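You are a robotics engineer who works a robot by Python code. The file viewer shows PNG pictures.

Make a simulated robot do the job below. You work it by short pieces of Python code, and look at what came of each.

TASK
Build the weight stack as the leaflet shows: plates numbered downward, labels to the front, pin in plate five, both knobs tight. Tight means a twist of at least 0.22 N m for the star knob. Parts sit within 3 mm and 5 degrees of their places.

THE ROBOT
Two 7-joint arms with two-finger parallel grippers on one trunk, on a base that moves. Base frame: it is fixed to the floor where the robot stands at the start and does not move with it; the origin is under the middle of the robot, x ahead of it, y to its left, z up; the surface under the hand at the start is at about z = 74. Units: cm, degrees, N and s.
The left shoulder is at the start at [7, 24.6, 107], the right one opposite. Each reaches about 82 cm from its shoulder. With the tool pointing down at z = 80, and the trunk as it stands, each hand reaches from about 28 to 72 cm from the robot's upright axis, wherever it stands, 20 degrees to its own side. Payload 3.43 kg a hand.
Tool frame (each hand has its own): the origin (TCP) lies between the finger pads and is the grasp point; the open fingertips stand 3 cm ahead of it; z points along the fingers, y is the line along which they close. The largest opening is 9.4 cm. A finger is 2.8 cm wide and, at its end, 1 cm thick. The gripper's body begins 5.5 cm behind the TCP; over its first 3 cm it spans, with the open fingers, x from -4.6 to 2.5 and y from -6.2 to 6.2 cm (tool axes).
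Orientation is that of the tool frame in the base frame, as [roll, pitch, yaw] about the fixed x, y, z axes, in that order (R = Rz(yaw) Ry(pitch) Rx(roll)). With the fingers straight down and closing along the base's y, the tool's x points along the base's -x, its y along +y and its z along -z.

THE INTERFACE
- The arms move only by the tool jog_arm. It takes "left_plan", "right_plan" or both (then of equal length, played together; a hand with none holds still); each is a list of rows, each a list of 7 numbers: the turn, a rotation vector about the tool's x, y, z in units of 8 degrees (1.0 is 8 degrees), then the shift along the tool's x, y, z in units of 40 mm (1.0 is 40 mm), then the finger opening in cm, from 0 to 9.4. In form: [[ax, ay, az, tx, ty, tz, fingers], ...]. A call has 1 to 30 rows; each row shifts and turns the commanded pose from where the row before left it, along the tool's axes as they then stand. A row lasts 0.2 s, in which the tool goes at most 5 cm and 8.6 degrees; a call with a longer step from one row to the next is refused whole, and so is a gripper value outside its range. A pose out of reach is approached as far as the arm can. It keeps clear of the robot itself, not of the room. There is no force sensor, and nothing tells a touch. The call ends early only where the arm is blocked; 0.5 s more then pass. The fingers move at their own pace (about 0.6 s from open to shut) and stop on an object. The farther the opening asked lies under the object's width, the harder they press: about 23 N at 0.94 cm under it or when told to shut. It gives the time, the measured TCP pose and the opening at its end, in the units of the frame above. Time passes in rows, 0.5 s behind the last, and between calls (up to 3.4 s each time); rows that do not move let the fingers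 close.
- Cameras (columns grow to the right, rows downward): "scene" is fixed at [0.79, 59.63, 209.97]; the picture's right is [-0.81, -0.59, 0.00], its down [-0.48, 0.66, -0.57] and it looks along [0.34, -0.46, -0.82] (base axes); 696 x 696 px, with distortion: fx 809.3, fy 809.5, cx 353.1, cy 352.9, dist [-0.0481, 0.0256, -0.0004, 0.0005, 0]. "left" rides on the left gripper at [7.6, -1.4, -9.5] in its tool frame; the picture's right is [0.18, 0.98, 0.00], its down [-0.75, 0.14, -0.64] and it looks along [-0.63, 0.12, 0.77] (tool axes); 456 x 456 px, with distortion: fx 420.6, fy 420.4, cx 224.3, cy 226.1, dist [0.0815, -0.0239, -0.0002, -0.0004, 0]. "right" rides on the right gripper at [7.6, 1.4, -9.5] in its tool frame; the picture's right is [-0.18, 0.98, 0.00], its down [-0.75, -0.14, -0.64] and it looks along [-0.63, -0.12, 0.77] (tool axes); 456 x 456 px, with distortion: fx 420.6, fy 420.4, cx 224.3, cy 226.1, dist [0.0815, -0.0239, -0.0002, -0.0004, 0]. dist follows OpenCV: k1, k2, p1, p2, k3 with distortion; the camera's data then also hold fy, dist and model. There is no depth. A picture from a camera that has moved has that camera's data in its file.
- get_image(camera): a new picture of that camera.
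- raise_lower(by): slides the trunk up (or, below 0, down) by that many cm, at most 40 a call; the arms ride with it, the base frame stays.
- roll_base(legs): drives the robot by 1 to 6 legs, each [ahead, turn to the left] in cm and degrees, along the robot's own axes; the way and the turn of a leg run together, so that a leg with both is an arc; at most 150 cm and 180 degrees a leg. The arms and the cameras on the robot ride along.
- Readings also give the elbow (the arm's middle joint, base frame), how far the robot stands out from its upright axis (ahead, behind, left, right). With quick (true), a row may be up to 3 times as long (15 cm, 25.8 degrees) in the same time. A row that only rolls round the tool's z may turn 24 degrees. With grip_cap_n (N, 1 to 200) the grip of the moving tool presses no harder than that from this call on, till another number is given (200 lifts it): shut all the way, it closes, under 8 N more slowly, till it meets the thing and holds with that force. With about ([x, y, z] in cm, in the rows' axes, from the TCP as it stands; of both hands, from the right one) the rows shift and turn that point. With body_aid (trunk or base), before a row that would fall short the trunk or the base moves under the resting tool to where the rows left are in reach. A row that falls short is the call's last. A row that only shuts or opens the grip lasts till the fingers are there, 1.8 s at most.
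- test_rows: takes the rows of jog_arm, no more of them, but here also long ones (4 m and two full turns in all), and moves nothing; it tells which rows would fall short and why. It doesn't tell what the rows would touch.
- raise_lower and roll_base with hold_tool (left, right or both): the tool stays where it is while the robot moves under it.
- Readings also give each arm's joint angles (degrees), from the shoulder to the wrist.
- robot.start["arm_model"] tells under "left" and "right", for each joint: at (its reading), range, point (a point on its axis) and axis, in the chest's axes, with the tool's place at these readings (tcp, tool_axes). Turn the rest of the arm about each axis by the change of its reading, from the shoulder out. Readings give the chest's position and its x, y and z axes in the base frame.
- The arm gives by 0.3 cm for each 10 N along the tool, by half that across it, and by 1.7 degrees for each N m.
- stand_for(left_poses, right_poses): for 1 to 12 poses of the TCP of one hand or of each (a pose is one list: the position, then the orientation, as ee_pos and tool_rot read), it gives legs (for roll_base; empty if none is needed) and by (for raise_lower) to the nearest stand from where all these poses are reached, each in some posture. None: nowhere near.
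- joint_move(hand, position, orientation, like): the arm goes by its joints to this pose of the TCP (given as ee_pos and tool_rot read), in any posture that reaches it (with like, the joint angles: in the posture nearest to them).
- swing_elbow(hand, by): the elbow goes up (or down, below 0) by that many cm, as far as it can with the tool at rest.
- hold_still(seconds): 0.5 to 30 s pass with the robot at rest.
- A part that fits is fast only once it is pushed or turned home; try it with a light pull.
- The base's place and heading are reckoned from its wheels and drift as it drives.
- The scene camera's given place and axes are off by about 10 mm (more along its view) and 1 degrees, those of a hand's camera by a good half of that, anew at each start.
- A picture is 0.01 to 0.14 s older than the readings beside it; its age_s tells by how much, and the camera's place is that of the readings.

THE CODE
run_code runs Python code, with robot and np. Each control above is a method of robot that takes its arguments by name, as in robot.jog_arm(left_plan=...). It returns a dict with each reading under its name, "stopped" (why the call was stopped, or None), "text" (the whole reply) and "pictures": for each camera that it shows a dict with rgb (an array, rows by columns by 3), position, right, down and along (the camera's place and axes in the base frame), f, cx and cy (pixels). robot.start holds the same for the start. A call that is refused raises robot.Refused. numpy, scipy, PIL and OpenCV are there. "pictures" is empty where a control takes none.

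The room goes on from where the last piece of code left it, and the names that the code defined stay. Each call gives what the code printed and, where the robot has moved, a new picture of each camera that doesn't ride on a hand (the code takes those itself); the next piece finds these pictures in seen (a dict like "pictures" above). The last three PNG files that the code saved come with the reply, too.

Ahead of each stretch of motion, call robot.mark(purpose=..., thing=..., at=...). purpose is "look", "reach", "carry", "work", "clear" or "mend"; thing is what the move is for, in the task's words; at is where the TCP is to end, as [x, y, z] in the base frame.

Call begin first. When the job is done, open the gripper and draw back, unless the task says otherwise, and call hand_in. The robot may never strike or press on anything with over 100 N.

Request:
begin()

```text
The code runs in /workdir/runs/start0.
clock: 0.0
left_ee_pos: [53.03, 15.36, 118.6]
left_tool_rot: [-179.9, -0.1, -179.9]
left_width: 9.4
left_joint angles: [155.2, 4.7, 24.3, 64.0, 24.9, -116.1, 58.3]
left_elbow: [21.66, 26.0, 132.37]
right_ee_pos: [37.27, -20.25, 123.46]
right_tool_rot: [-180.0, 0.0, 180.0]
right_width: 9.41
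right_joint angles: [169.6, 37.6, 50.3, 94.5, 17.6, -135.3, 93.7]
right_elbow: [13.33, -40.7, 130.51]
trunk travel left (down, up): [-65.0, 19.0]
robot x, y, heading: [-0.02, -0.19, 0.2]
stands out: [59.0, 27.2, 32.6, 48.5]
chest position: [-0.07, -0.01, 106.99]
chest axes: [[1.0, 0.0, -0.0001], [0.0, 1.0, 0.0001], [0.0001, -0.0001, 1.0]]
at 0 s; pictures: scene
```

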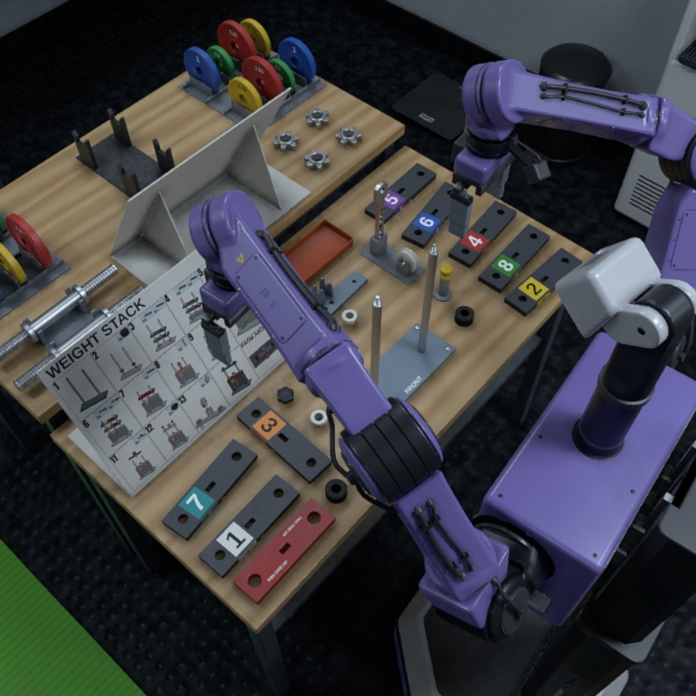

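```python
from PIL import Image
import cv2, json
print(robot.start.keys())
print(robot.start['arm_model'])
def save(p,name,scale=1,crop=None):
    im=Image.fromarray(p['rgb'] if isinstance(p,dict) else p)
    if crop: im=im.crop(crop)
    if scale!=1: im=im.resize((int(im.width*scale),int(im.height*scale)),Image.LANCZOS)
    im.save(name)
rs=robot.get_image(camera='scene'); rl=robot.get_image(camera='left'); rr=robot.get_image(camera='right')
print(rl['text'])
S0=rs['pictures']['scene']; L0=rl['pictures']['left']; R0=rr['pictures']['right']
print({k:v for k,v in L0.items() if k!='rgb'})
save(S0,'s.png',2); save(L0,'l.png',2); save(R0,'r.png',2)
```

```text
dict_keys(['stopped', 'text', 'clock', 'left_ee_pos', 'left_tool_rot', 'left_width', 'left_joint angles', 'left_elbow', 'right_ee_pos', 'right_tool_rot', 'right_width', 'right_joint angles', 'right_elbow', 'trunk travel left (down, up)', 'robot x, y, heading', 'stands out', 'chest position', 'chest axes', 'pictures', 'arm_model'])
{'left': {'at': [155.18, 4.68, 24.31, 64.01, 24.94, -116.14, 58.26], 'range': [[-66.0, 170.0], [-23.0, 147.0], [-147.0, 147.0], [2.0, 144.0], [-164.0, 164.0], [-164.0, 164.0], [-172.0, 172.0]], 'point': [[6.99, 17.71, 0.01], [6.99, 24.63, 0.01], [10.62, 25.34, 7.86], [21.59, 25.78, 25.16], [31.67, 22.97, 28.88], [53.04, 15.39, 30.7], [53.03, 15.38, 25.2]], 'axis': [[0.0, -1.0, 0.0001], [-0.9077, 0.0, 0.4197], [-0.4183, -0.0817, -0.9046], [0.3424, 0.9083, -0.2403], [-0.9395, 0.333, -0.0801], [-0.7362, -0.4542, 0.5018], [0.0009, 0.0022, 1.0]], 'slides': [False, False, False, False, False, False, False], 'tcp': [53.02, 15.35, 11.7], 'tool_axes': [[-1.0, 0.0004, 0.0009], [0.0004, 1.0, -0.0022], [-0.0009, -0.0022, -1.0]]}, 'right': {'at': [169.6, 37.59, 50.3, 94.5, 17.61, -135.34, 93.72], 'range':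 [[-66.0, 170.0], [-23.0, 147.0], [-147.0, 147.0], [2.0, 144.0], [-164.0, 164.0], [-164.0, 164.0], [-172.0, 172.0]], 'point': [[6.99, -17.7, 0.01], [6.99, -24.62, 0.01], [8.23, -29.92, 6.78], [13.24, -40.48, 23.6], [21.32, -35.12, 29.03], [37.23, -20.21, 35.5], [37.23, -20.2, 30.0]], 'axis': [[0.0, -1.0, 0.0001], [0.9836, 0.0, -0.1804], [0.143, -0.61, 0.7794], [-0.6865, 0.5061, 0.522], [0.6995, 0.6556, 0.2842], [0.8645, 0.0569, -0.4993], [0.0009, 0.0006, -1.0]], 'slides': [False, False, False, False, False, False, False], 'tcp': [37.24, -20.2, 16.5], 'tool_axes': [[-1.0, -0.0006, -0.0009], [-0.0006, 1.0, 0.0006], [0.0009, 0.0006, -1.0]]}}
taken
{'position': array([ 45.39,  13.92, 128.28]), 'right': array([-0.1818,  0.9834, -0.0019]), 'down': array([0.7547, 0.1407, 0.6409]), 'along': array([ 0.6304,  0.115 , -0.7676]), 'f': 420.6, 'cx': 224.3, 'cy': 226.1, 'fy': 420.4, 'dist': array([ 0.0815, -0.0239, -0.0002, -0.0004,  0.    ]), 'model': 'radial', 'age_s': 0.038}
at 0 s; pictures: s.png, l.png, r.png
```

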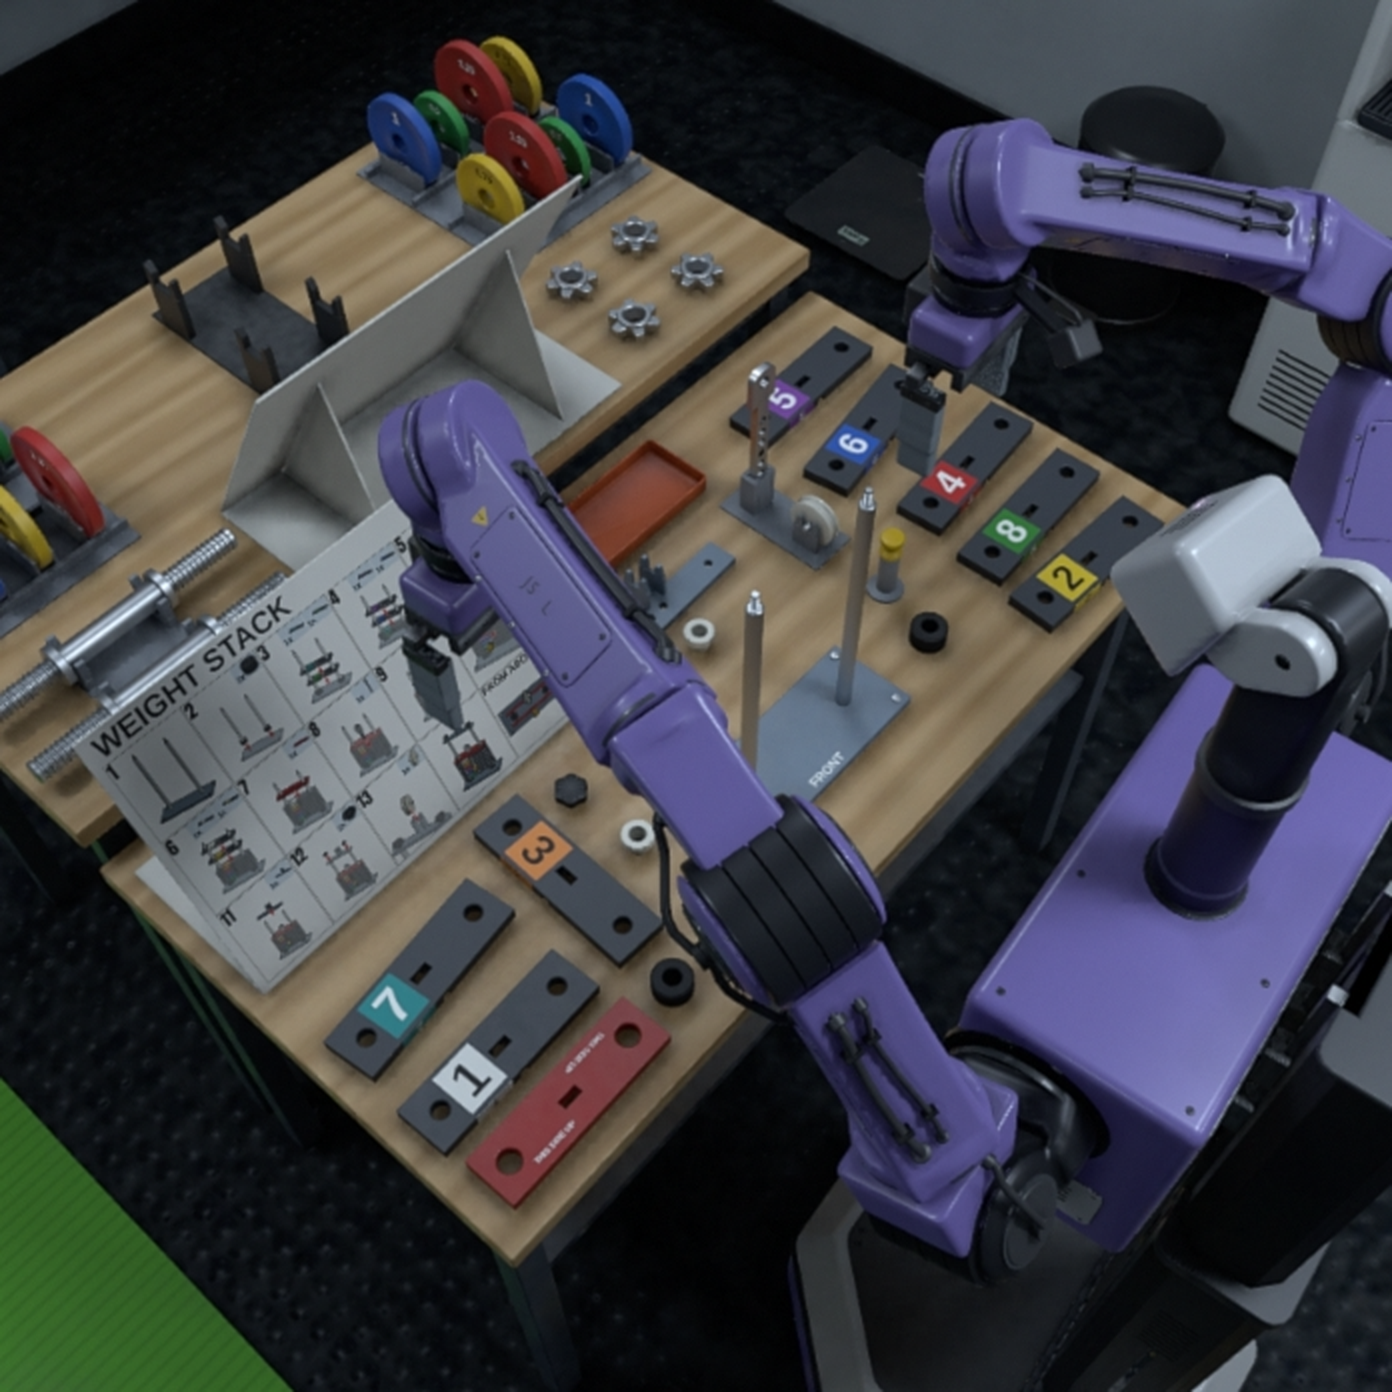

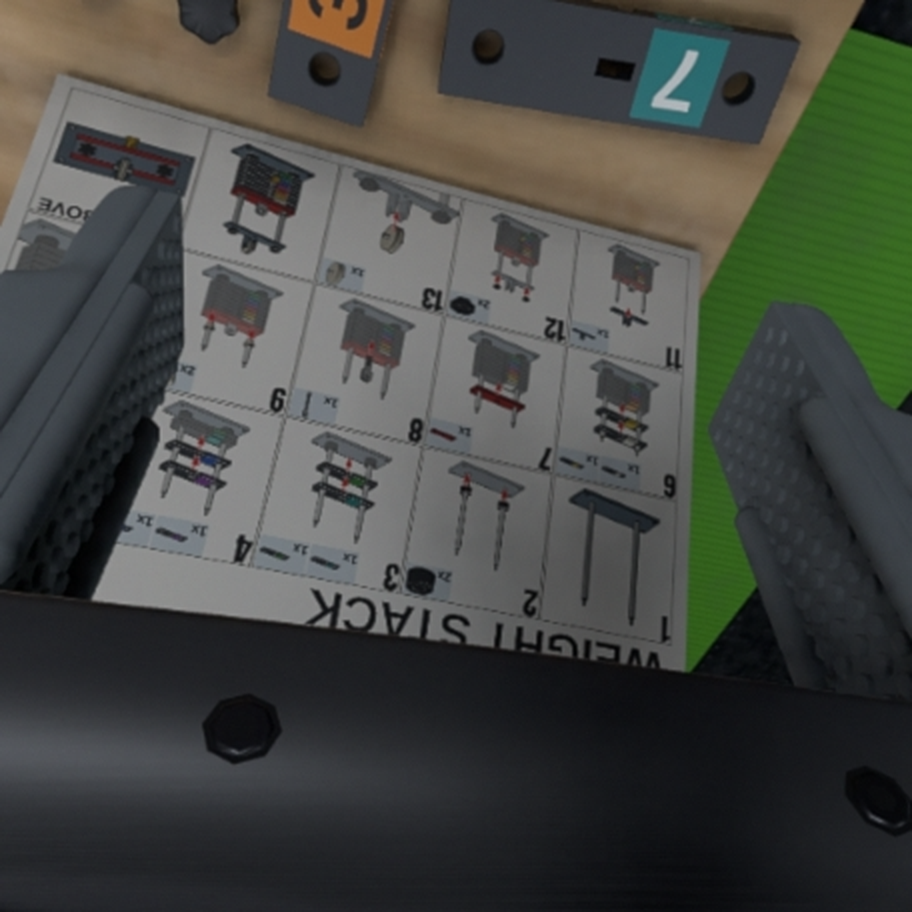

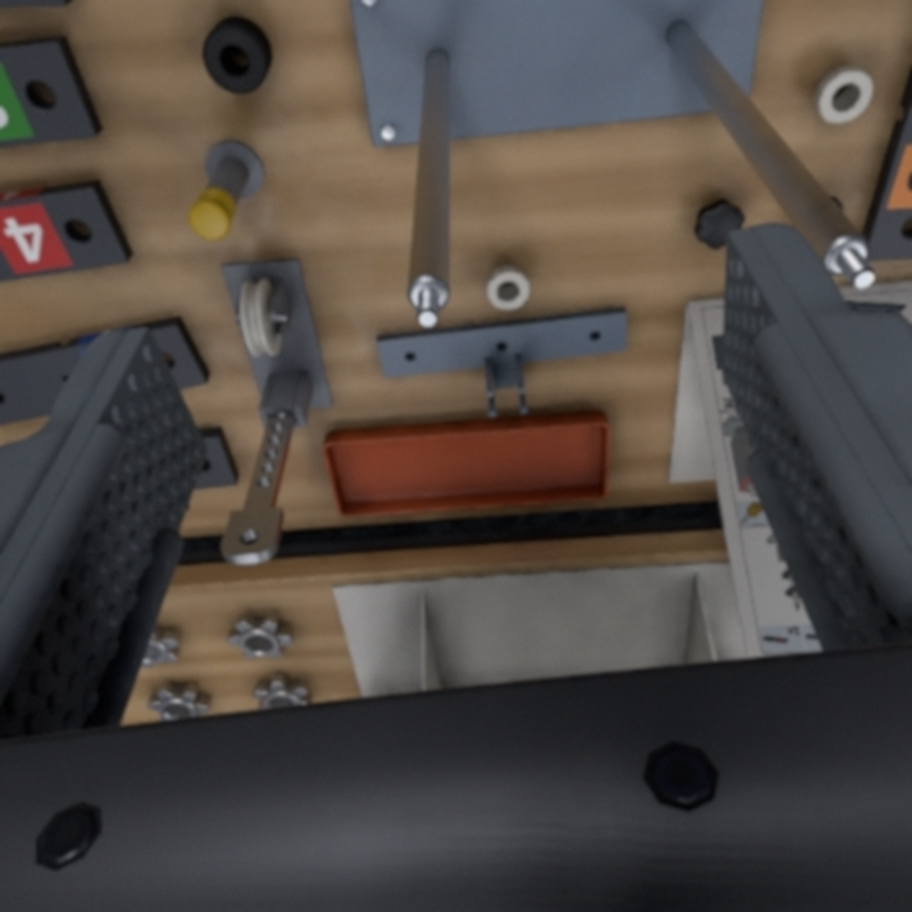

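```python
def avg(cam,n=6):
    ps=[robot.get_image(camera=cam)['pictures'][cam] for i in range(n)]
    p=dict(ps[-1]); p['rgb']=np.clip(np.mean([q['rgb'].astype(float) for q in ps],0),0,255).astype(np.uint8)
    return p
L0=avg('left');S0=avg('scene');R0=avg('right')
im=Image.fromarray(L0['rgb']).rotate(180)
from PIL import ImageOps
a=im.crop((100,130,290,330)).resize((1330,1400),Image.LANCZOS); ImageOps.autocontrast(a).save('a.png')
a=im.crop((220,170,456,430)).resize((1298,1430),Image.LANCZOS); ImageOps.autocontrast(a).save('b.png')
save(S0,'c.png',5,(30,240,300,510))
```

```text
at 0 s; pictures: a.png, b.png, c.png
```

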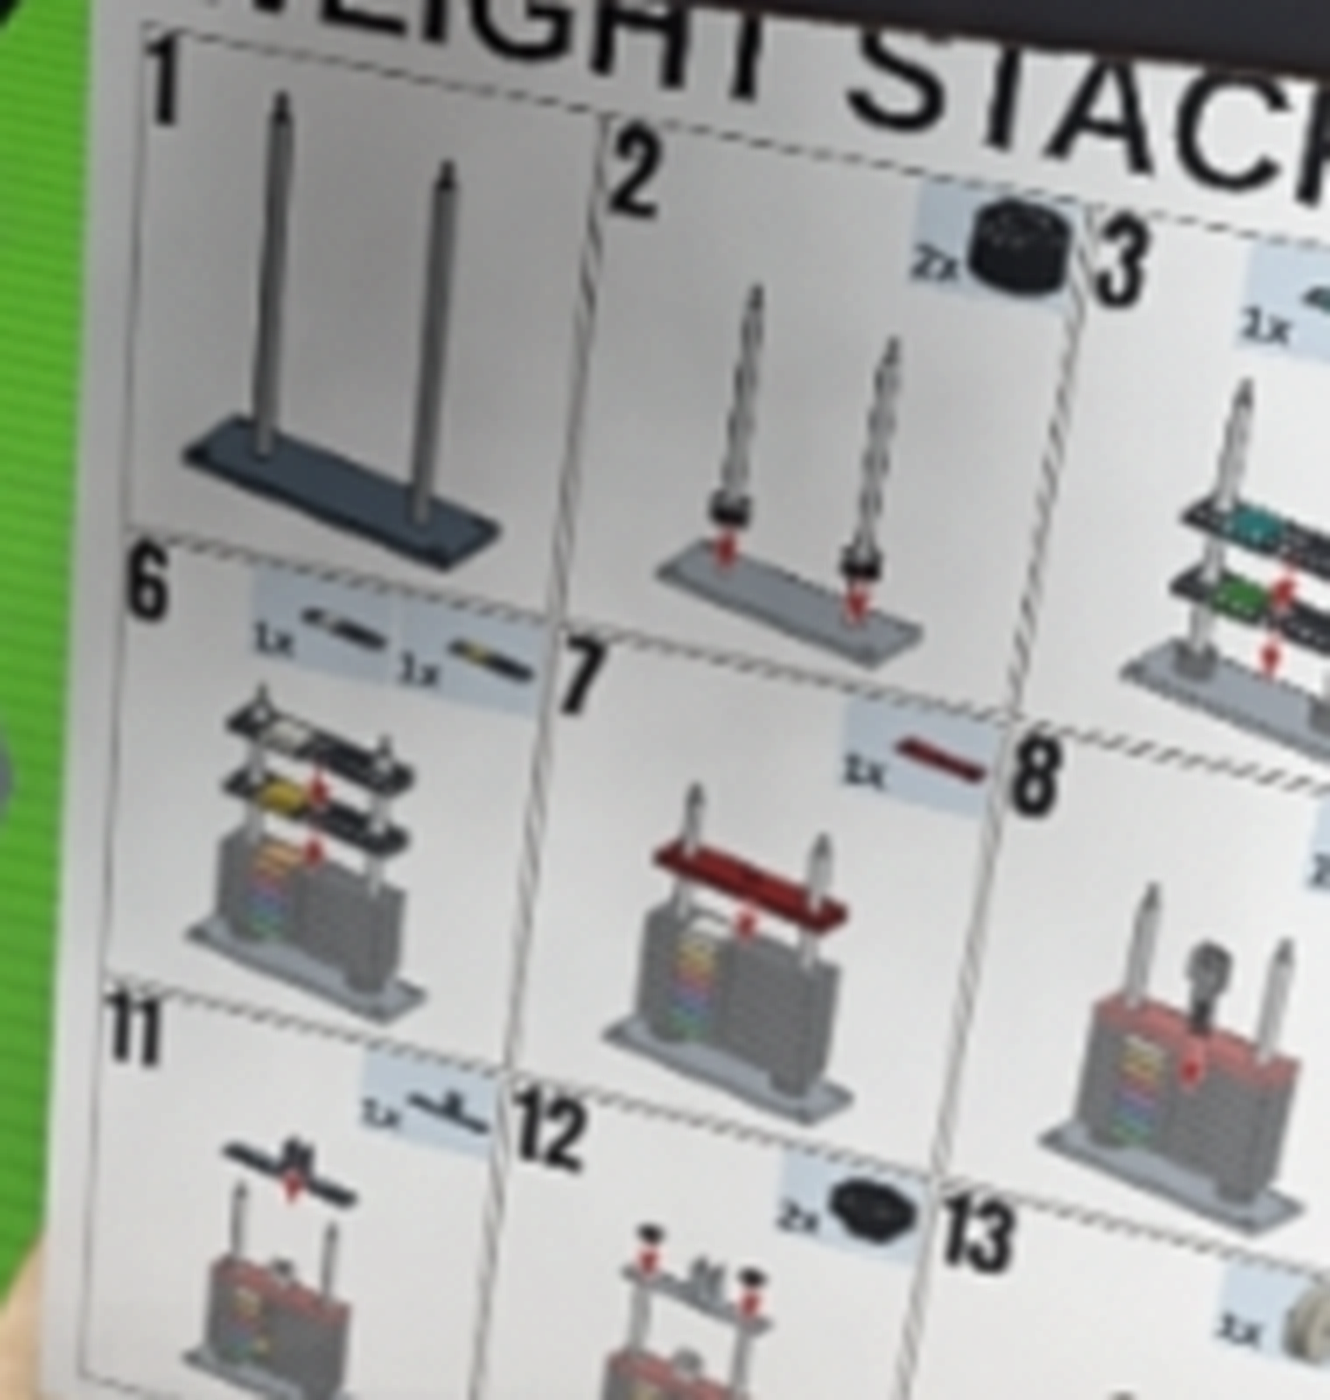

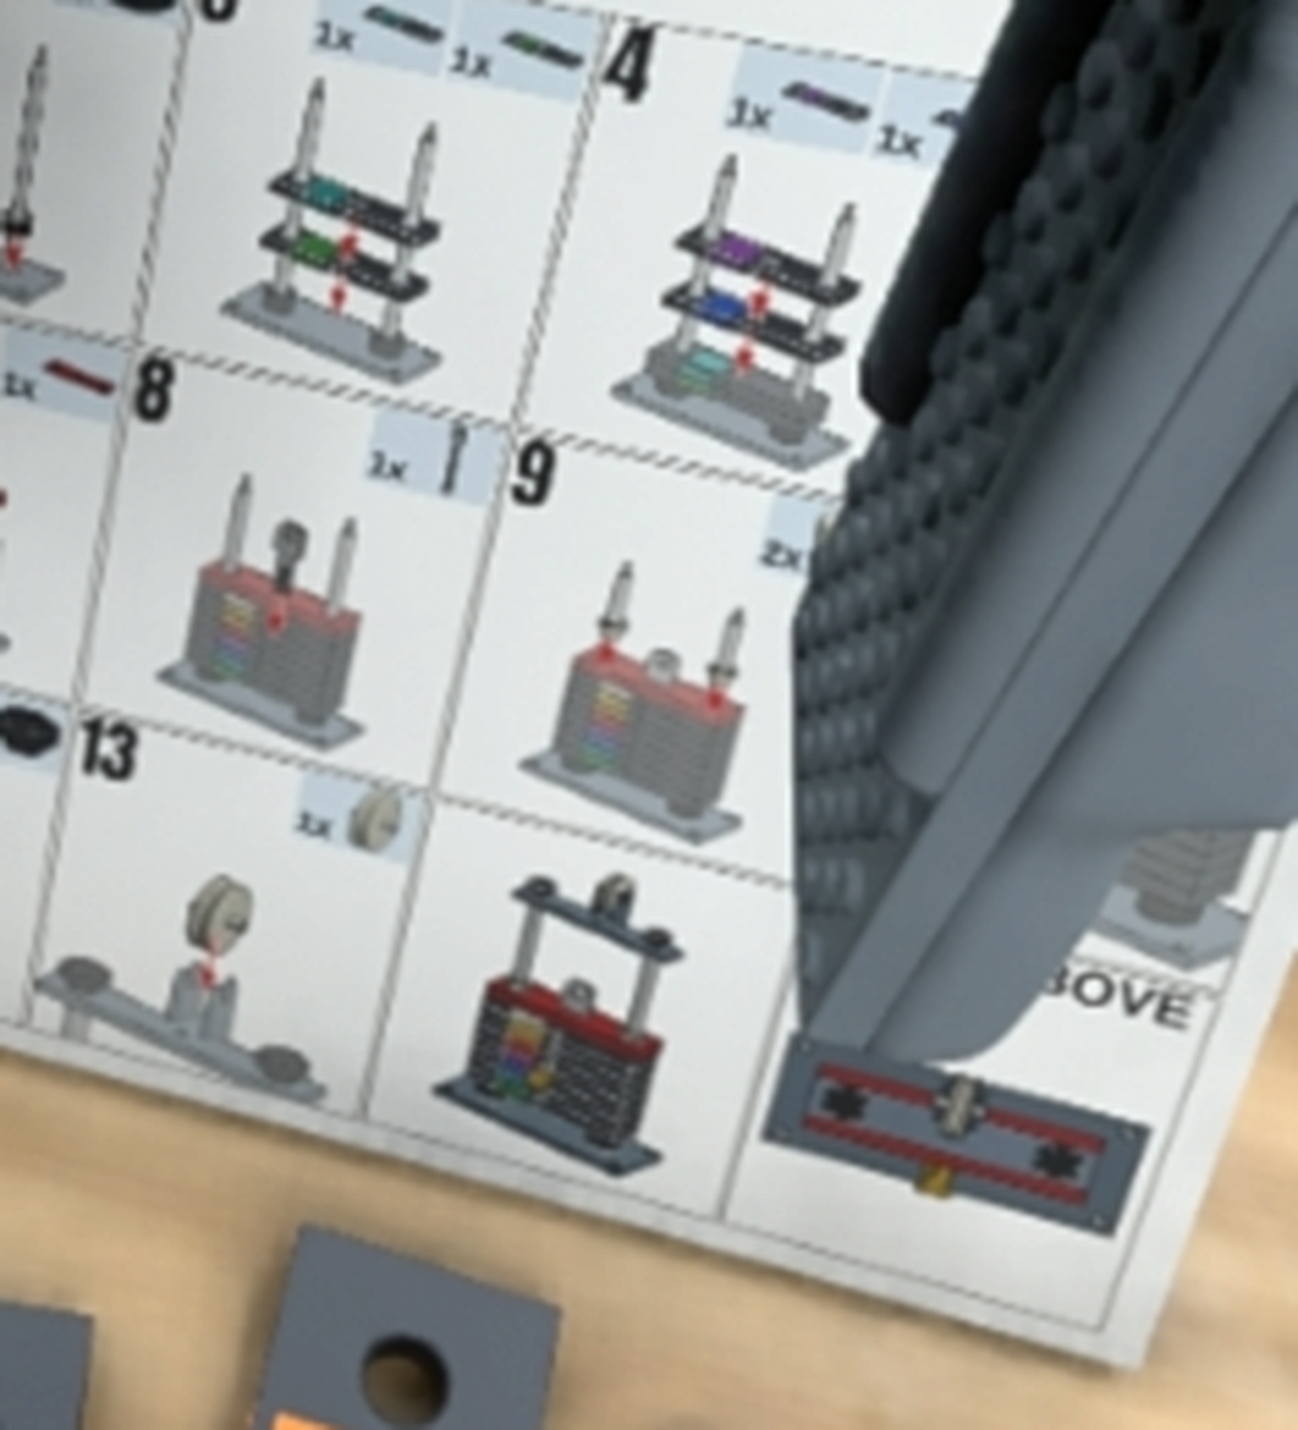

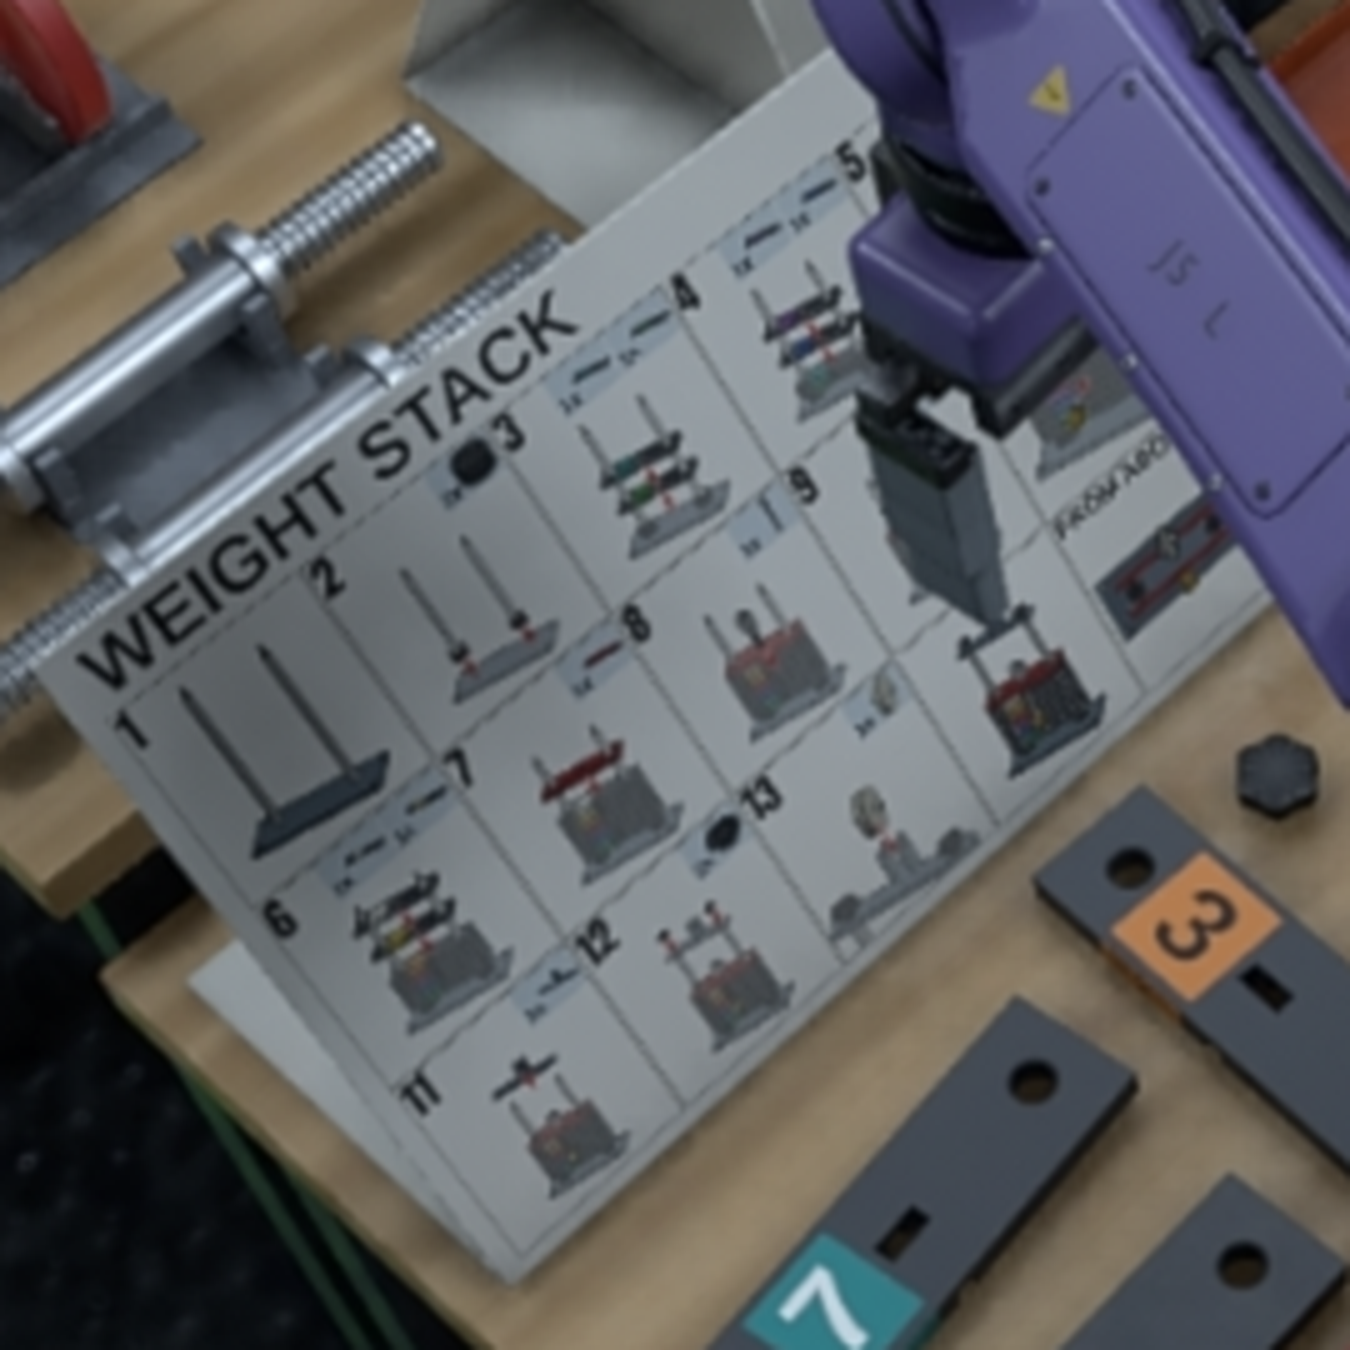

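```python
save(S0,'a.png',6,(290,150,520,400))
save(S0,'b.png',6,(150,370,380,620))
save(R0,'c.png',4,(0,0,456,290))
```

```text
at 0 s; pictures: a.png, b.png, c.png
```

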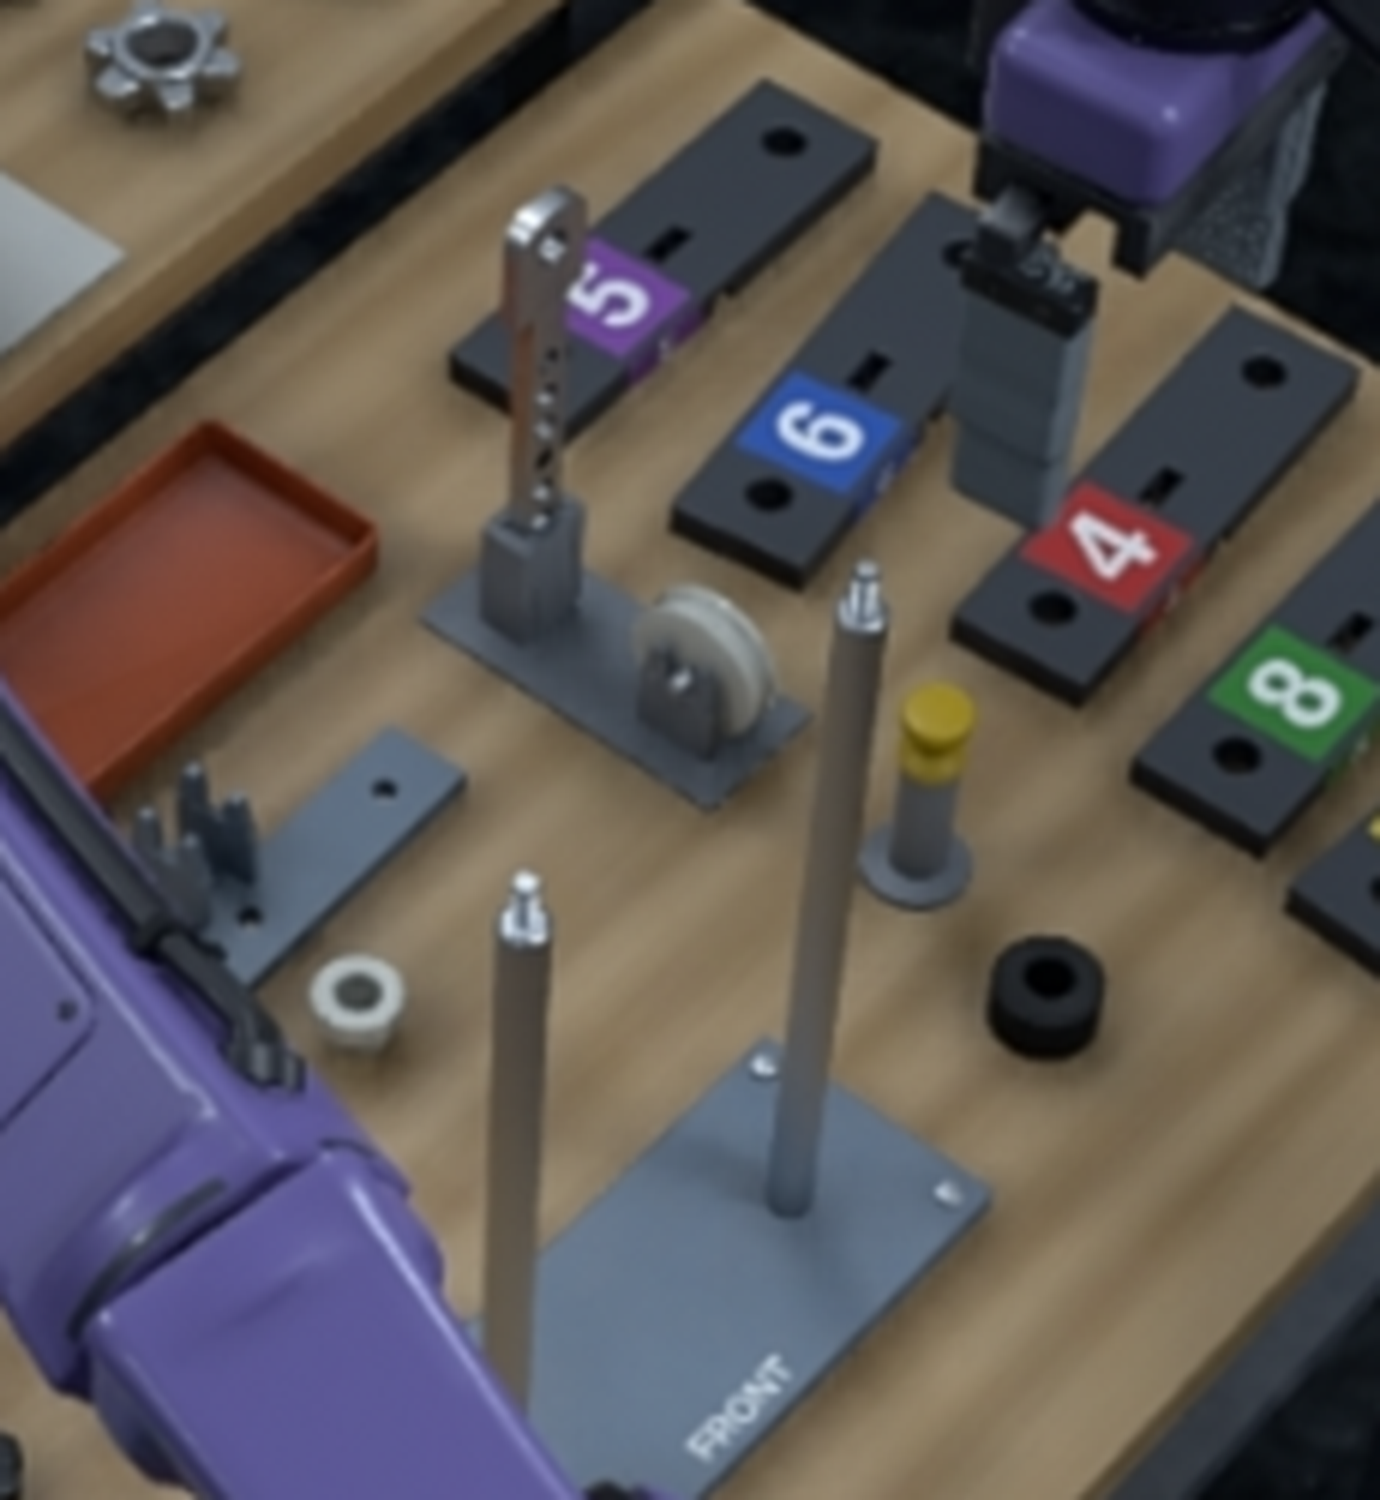

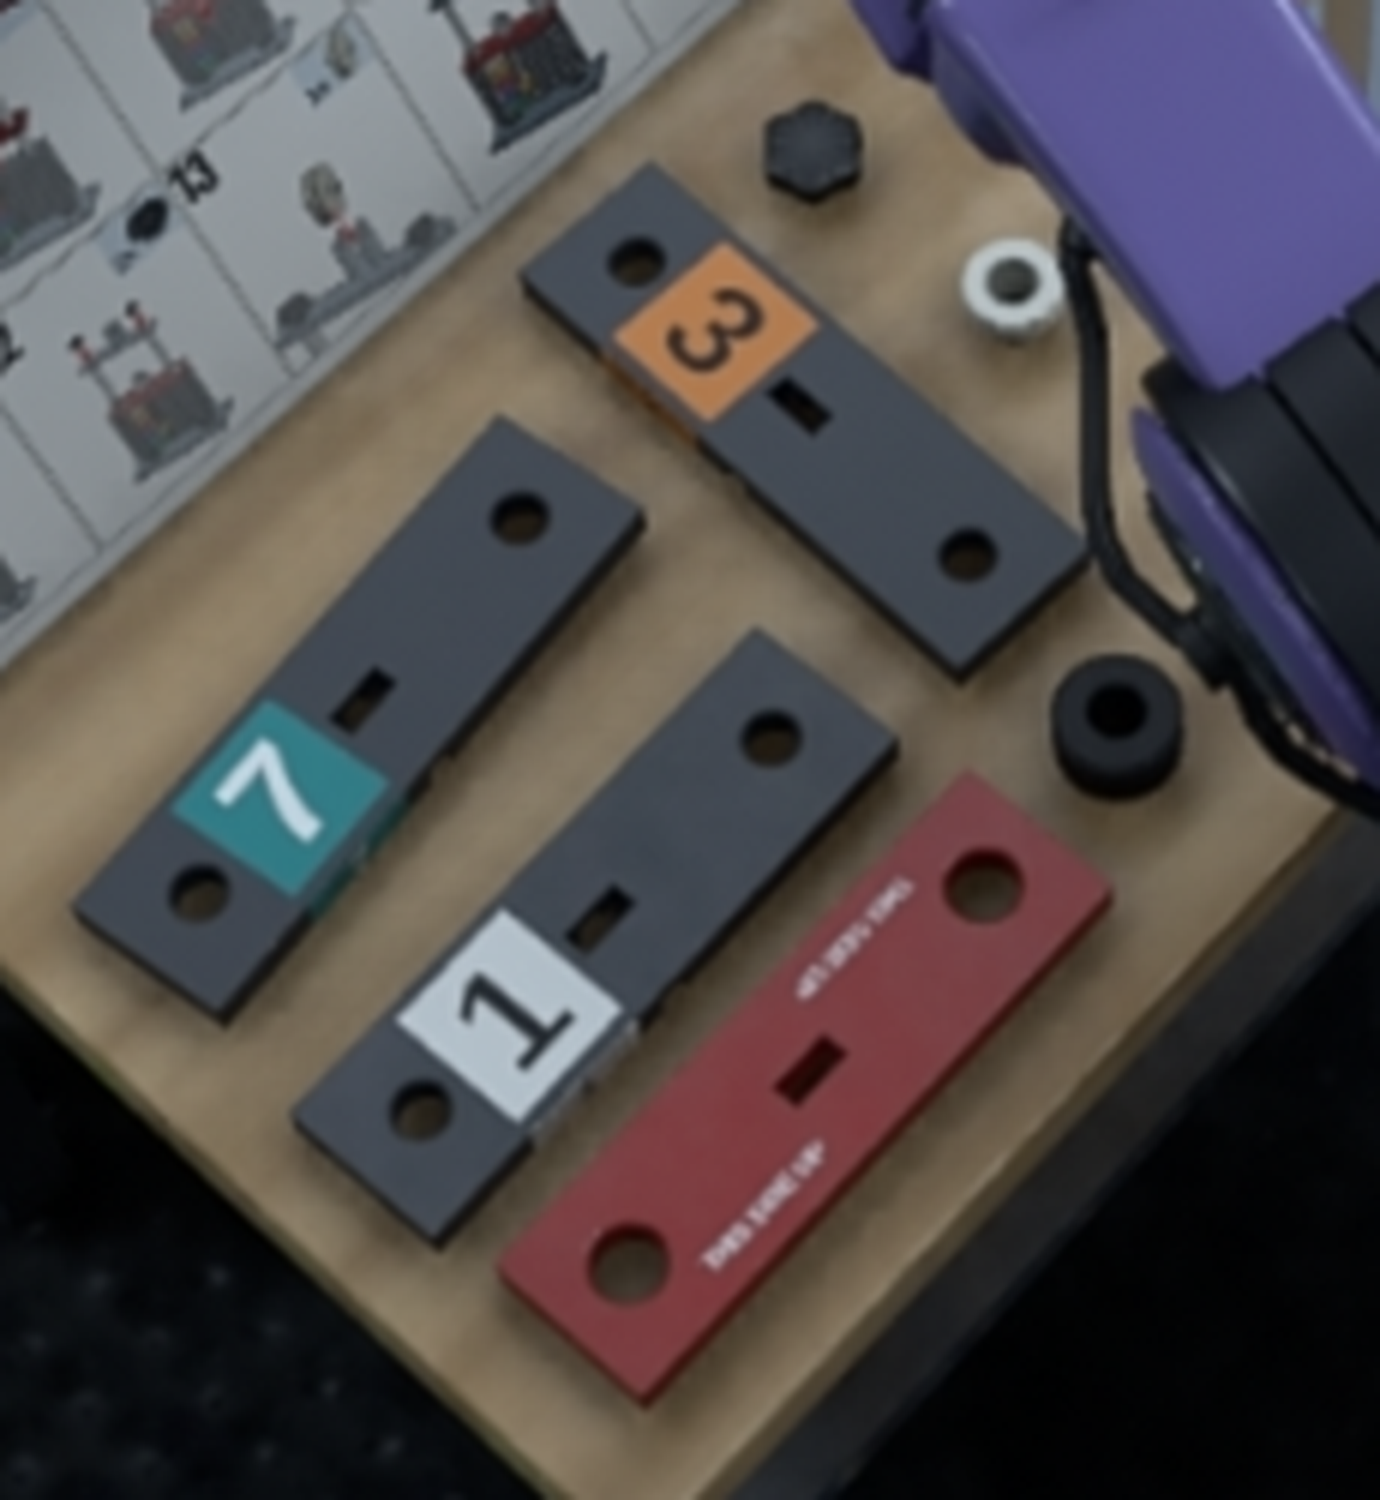

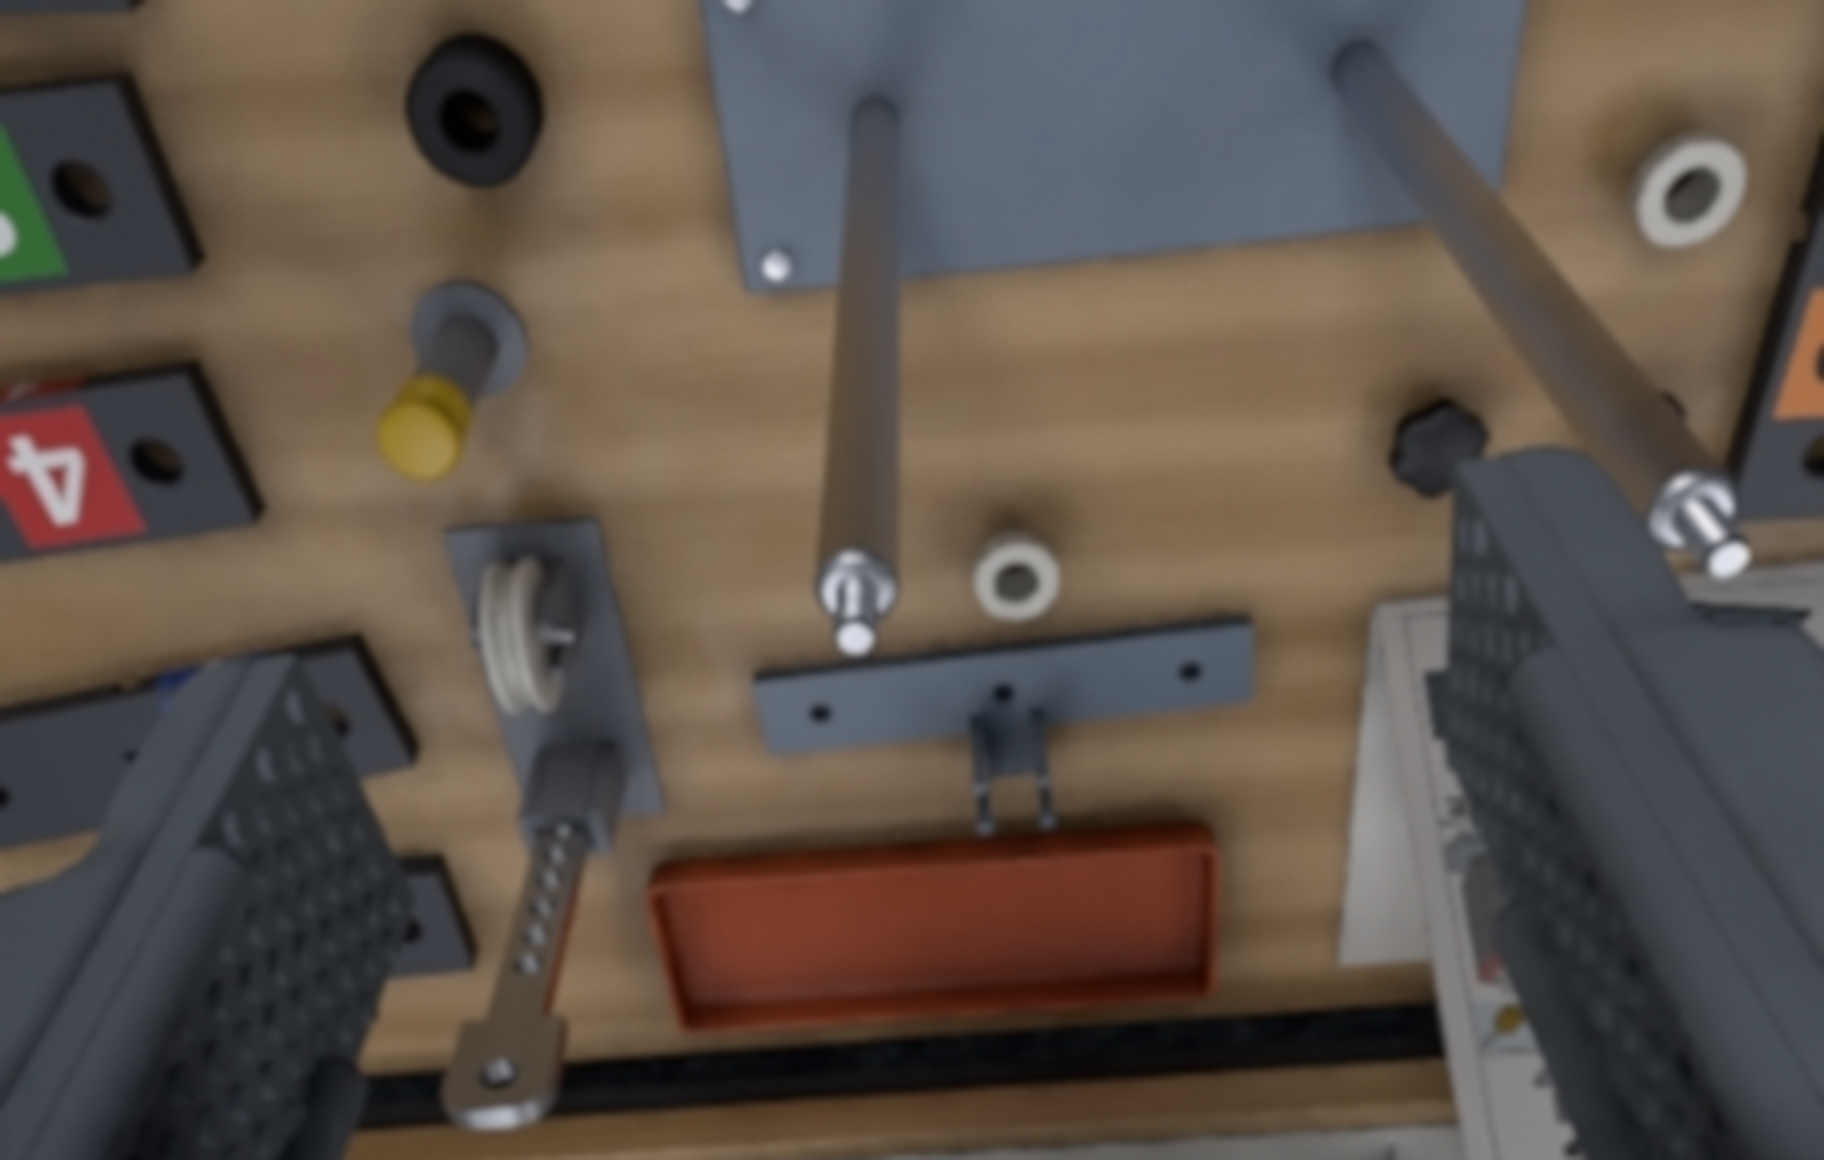

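```python
from scipy.spatial.transform import Rotation as Rot
from scipy.optimize import least_squares
np.set_printoptions(precision=2,suppress=True,linewidth=150)
def Kof(p): return np.array([[p['f'],0,p['cx']],[0,p.get('fy',p['f']),p['cy']],[0,0,1.]])
def Rcam(p):
    M=np.array([p['right'],p['down'],p['along']],float).T
    u,s,vt=np.linalg.svd(M); return u@vt
def ray(p,uv):
    n=cv2.undistortPoints(np.array([[uv]],float),Kof(p),np.array(p['dist'],float))[0,0]
    d=Rcam(p)@np.array([n[0],n[1],1.]); return np.array(p['position'],float),d/np.linalg.norm(d)
def proj(p,X):
    X=np.asarray(X,float); one=X.ndim==1
    Xc=(np.atleast_2d(X)-p['position'])@Rcam(p)
    x=Xc[:,0]/Xc[:,2]; y=Xc[:,1]/Xc[:,2]; k1,k2,p1,p2,k3=p['dist']; r2=x*x+y*y
    g=1+k1*r2+k2*r2*r2+k3*r2**3
    xd=x*g+2*p1*x*y+p2*(r2+2*x*x); yd=y*g+p1*(r2+2*y*y)+2*p2*x*y
    o=np.c_[p['f']*xd+p['cx'],p.get('fy',p['f'])*yd+p['cy']]
    return o[0] if one else o
def onz(p,uv,z):
    o,d=ray(p,uv); return o+d*(z-o[2])/d[2]
def tri(obs):
    A=np.zeros((3,3));b=np.zeros(3);rs=[]
    for p,uv in obs:
        o,d=ray(p,uv);M=np.eye(3)-np.outer(d,d);A+=M;b+=M@o;rs.append((o,M))
    X=np.linalg.solve(A,b); return X,[round(float(np.linalg.norm(M@(X-o))),2) for o,M in rs]
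def cc(X,Y,org,s): return (org[0]+X/s-0.5,org[1]+Y/s-0.5)
sa=lambda X,Y:cc(X,Y,(290,150),6); sb=lambda X,Y:cc(X,Y,(150,370),6); rc=lambda X,Y:cc(X,Y,(0,0),4)
print({k:v for k,v in S0.items() if k!='rgb'})
pairs={'rodRtip':(sa(866,570),rc(855,638)),'rodLtip':(sa(526,882),rc(1728,558)),
'screwBR':(sa(763,1067),rc(776,267)),'screwFR':(sa(948,1193),rc(737,0)),
'bumpR':(sa(1050,976),rc(470,120)),'pintop':(sa(938,715),rc(420,440)),'bushR':(sa(358,992),rc(1016,581)),
'bushL':(sb(1013,283),rc(1692,192)),'xbarholeR':(sa(385,788),rc(821,712)),'xbarholeM':(sa(249,915),rc(1003,693)),
'p4hole':(sa(1053,608),rc(157,461)),'p8hole':(sa(1237,756),rc(82,188)),'stemeye':(sa(552,243),rc(497,1072)),
'holderFL':(sa(708,806),rc(598,519)),'holderFR':(sa(812,714),rc(446,531)),'holderBL':(sa(420,618),rc(666,810)),
'baseBR':(sa(765,1037),rc(745,292)),'axle':(sa(680,680),rc(570,636))}
for k,(a,b) in pairs.items(): print(k,*tri([(S0,a),(R0,b)]))
lc=lambda X,Y:cc(X,Y,(0,0),2)
pl={'p3hole':(sb(636,261),lc(324,69)),'p7a':(sb(519,518),lc(488,46)),'p7b':(sb(199,893),lc(738,88)),'p7c':(sb(363,702),lc(614,69))}
for k,(a,b) in pl.items(): print(k,*tri([(S0,a),(L0,b)]))
```

```text
{'position': array([  0.79,  59.63, 209.97]), 'right': array([-0.81, -0.59,  0.  ]), 'down': array([-0.48,  0.66, -0.57]), 'along': array([ 0.34, -0.46, -0.82]), 'f': 809.3, 'cx': 353.1, 'cy': 352.9, 'fy': 809.5, 'dist': array([-0.05,  0.03, -0.  ,  0.  ,  0.  ]), 'model': 'radial', 'age_s': 0.104}
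rodRtip [ 43.56 -22.18 109.68] [0.39, 0.39]
rodLtip [ 45.35  -8.38 108.54] [0.34, 0.34]
screwBR [ 47.36 -26.01  79.83] [0.13, 0.13]
screwFR [ 39.92 -25.44  79.63] [0.11, 0.11]
bumpR [ 41.   -33.08  82.42] [0.04, 0.04]
pintop [ 47.41 -35.61  88.58] [0.24, 0.24]
bushR [ 59.69 -20.27  80.05] [0.46, 0.46]
bushL [50.93  1.61 78.93] [0.23, 0.23]
xbarholeR [ 64.49 -28.43  79.2 ] [0.59, 0.59]
xbarholeM [ 65.22 -21.5   78.66] [0.56, 0.56]
p4hole [ 48.2  -44.92  84.92] [0.26, 0.26]
p8hole [ 40.39 -43.57  84.15] [0.17, 0.17]
stemeye [ 65.53 -38.89  95.81] [0.94, 0.94]
holderFL [ 54.74 -34.01  80.02] [0.43, 0.43]
holderFR [ 53.73 -38.84  81.09] [0.38, 0.38]
holderBL [ 68.27 -35.72  78.81] [0.68, 0.68]
baseBR [ 48.   -27.16  79.72] [0.17, 0.17]
axle [ 56.93 -35.17  83.9 ] [0.51, 0.51]
p3hole [58.61 10.09 84.49] [0.02, 0.02]
p7a [56.79 17.92 82.1 ] [0.07, 0.07]
p7b [57.08 31.84 80.09] [0.18, 0.18]
p7c [57.03 24.78 80.86] [0.11, 0.11]
at 0 s; pictures: none, as the robot has not moved
```

```python
def RT(rpy): return Rot.from_euler('xyz',rpy,degrees=True).as_matrix()
st=robot.start
TP={'left':(np.array(st['left_ee_pos']),RT(st['left_tool_rot'])),'right':(np.array(st['right_ee_pos']),RT(st['right_tool_rot']))}
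np.set_printoptions(precision=4)
print(S0['right'],S0['down'],S0['along'])
for h,p in (('left',L0),('right',R0)):
    t,R=TP[h]; print(h,R.T@(p['position']-t)); print(R.T@Rcam(p))
print(rl.keys())
np.set_printoptions(precision=2)
def corr(p,d):
    q=dict(p); R=Rcam(p); q['position']=np.array(p['position'],float)+R@d[:3]
    R2=R@Rot.from_rotvec(np.radians(d[3:6])).as_matrix(); q['right'],q['down'],q['along']=R2.T; return q
obs=[]
for k,(a,b) in pairs.items(): obs+= [(k,'S',a),(k,'R',b)]
for k,(a,b) in pl.items(): obs+= [(k,'S',a),(k,'L',b)]
obs+=[('p3c1','S',sb(651,161)),('p3c1','L',lc(271,94)),('p3c2','S',sb(521,273)),('p3c2','L',lc(364,125)),
('p7c1','S',sb(498,414)),('p7c1','L',lc(440,92)),('p7c2','S',sb(74,906)),('p7c2','L',lc(762,143)),('p7c3','S',sb(222,1010)),('p7c3','L',lc(798,41)),
('knob1','S',sb(813,148)),('knob1','L',lc(208,14)),
('p3c1','R',rc(1738,521))]
names=sorted(set(o[0] for o in obs)); idx={n:i for i,n in enumerate(names)}
base={'S':S0,'L':L0,'R':R0}
def res(x):
    cams={c:corr(base[c],x[6*i:6*i+6]) for i,c in enumerate('SLR')}
    P=x[19:].reshape(-1,3); zt=x[18]; r=[]
    for n,c,uv in obs: r+=list((proj(cams[c],P[idx[n]])-uv)/0.5)
    r+=list(x[0:6]/[0.7,0.7,1.5,0.8,0.8,0.8])+list(x[6:12]/[.4,.4,.6,.5,.5,.5])+list(x[12:18]/[.4,.4,.6,.5,.5,.5])
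    r.append((zt-74)/1.0)
    pz=[P[idx[n],2] for n in names if n[0]=='p' and n[1].isdigit()]
    r+=[(z-np.mean(pz))/0.03 for z in pz]; r.append((np.mean(pz)-zt-1.4)/0.3)
    for n in ('holderFL','holderFR','holderBL'): r.append((P[idx[n],2]-zt-0.4)/0.2)
    r.append((P[idx['rodRtip'],2]-P[idx['rodLtip'],2])/0.03)
    r.append((P[idx['screwBR'],2]-P[idx['screwFR'],2])/0.03)
    r.append((P[idx['bushR'],2]-P[idx['bushL'],2])/0.03)
    return np.array(r)
x0=np.r_[np.zeros(18),74,np.concatenate([tri([(base[c],uv) for n,c,uv in obs if n==m])[0] for m in names])]
s=least_squares(res,x0,loss='soft_l1')
print(s.cost,s.x[:19])
for n in names: print(n,s.x[19:].reshape(-1,3)[idx[n]])
print(res(s.x)[:2*len(obs)].reshape(-1,2).T*0.5)
xba=s.x.copy()
```

```text
[-0.808  -0.5892  0.    ] [-0.4838  0.6633 -0.5709] [ 0.3364 -0.4613 -0.821 ]
left [ 7.6594 -1.4435 -9.6641]
[[ 0.18   -0.7538 -0.632 ]
 [ 0.9837  0.1383  0.1153]
 [ 0.0005 -0.6424  0.7664]]
right [ 7.67  1.41 -9.38]
[[-0.1827 -0.7536 -0.6315]
 [ 0.9832 -0.1397 -0.1178]
 [ 0.0005 -0.6423  0.7664]]
dict_keys(['stopped', 'text', 'taken', 'pictures'])
8.56120964763886 [-0.53  0.41  0.28 -0.57 -0.01 -0.31 -0.13  0.12 -0.16 -0.01 -0.36 -0.63 -0.06 -0.14 -0.07  0.23 -0.02 -0.24 74.1 ]
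axle [ 58.84 -36.76  78.61]
baseBR [ 49.08 -28.01  74.8 ]
bumpR [ 41.98 -34.81  76.61]
bushL [51.2   2.45 76.23]
bushR [ 60.82 -20.35  76.23]
holderBL [ 70.05 -36.67  74.44]
holderFL [ 56.46 -35.54  74.48]
holderFR [ 55.91 -41.3   74.51]
knob1 [60.18  1.8  74.79]
p3c1 [63.5   5.65 75.75]
p3c2 [64.16 11.27 75.74]
p3hole [61.48  8.65 75.74]
p4hole [ 51.08 -49.89  75.74]
p7a [58.45 17.79 75.74]
p7b [58.   32.71 75.74]
p7c [58.28 25.25 75.74]
p7c1 [61.4  15.5  75.74]
p7c2 [60.7  35.36 75.75]
p7c3 [55.07 34.96 75.74]
p8hole [ 42.11 -47.88  75.74]
pintop [ 49.27 -37.99  82.3 ]
rodLtip [ 45.77  -7.67 106.62]
rodRtip [ 44.57 -22.53 106.62]
screwBR [ 48.38 -26.76  75.02]
screwFR [ 40.5  -26.11  75.02]
stemeye [ 66.93 -39.61  92.75]
xbarholeM [ 66.49 -21.58  74.89]
xbarholeR [ 66.04 -29.01  74.93]
[[-0.02  0.    0.07  0.   -0.21 -0.06 -0.46 -0.06  0.05  0.01 -0.08 -0.01  0.07  0.    0.05  0.01  0.07 -0.01  0.08 -0.01  0.18  0.11  0.13  0.12
   0.02 -0.09  0.25  0.07 -0.08 -0.02  0.15  0.16 -0.07 -0.01 -0.01  0.    0.37  0.18  0.43  0.08  0.18  0.11  0.01  0.12 -0.09 -0.02 -0.13 -0.12
   0.01 -0.06 -0.56 -0.46 -0.09  0.13 -0.81 -0.11 -0.18]
 [-0.04 -0.02  0.1   0.05 -0.08 -0.12 -0.25 -0.21  0.02  0.03 -0.08 -0.07  0.09  0.08  0.05  0.05  0.12  0.1   0.14  0.12 -0.11  0.01 -0.23 -0.05
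   0.4   0.2   0.12  0.18 -0.05 -0.06 -0.18 -0.01 -0.05 -0.05 -0.02 -0.01 -0.19  0.1   0.05  0.18 -0.08  0.09 -0.23 -0.03  0.21  0.15  0.16 -0.02
   0.13  0.04  0.47 -0.22 -0.37 -0.08 -0.01 -0.19 -0.22]]
at 0 s; pictures: none, as the robot has not moved
```

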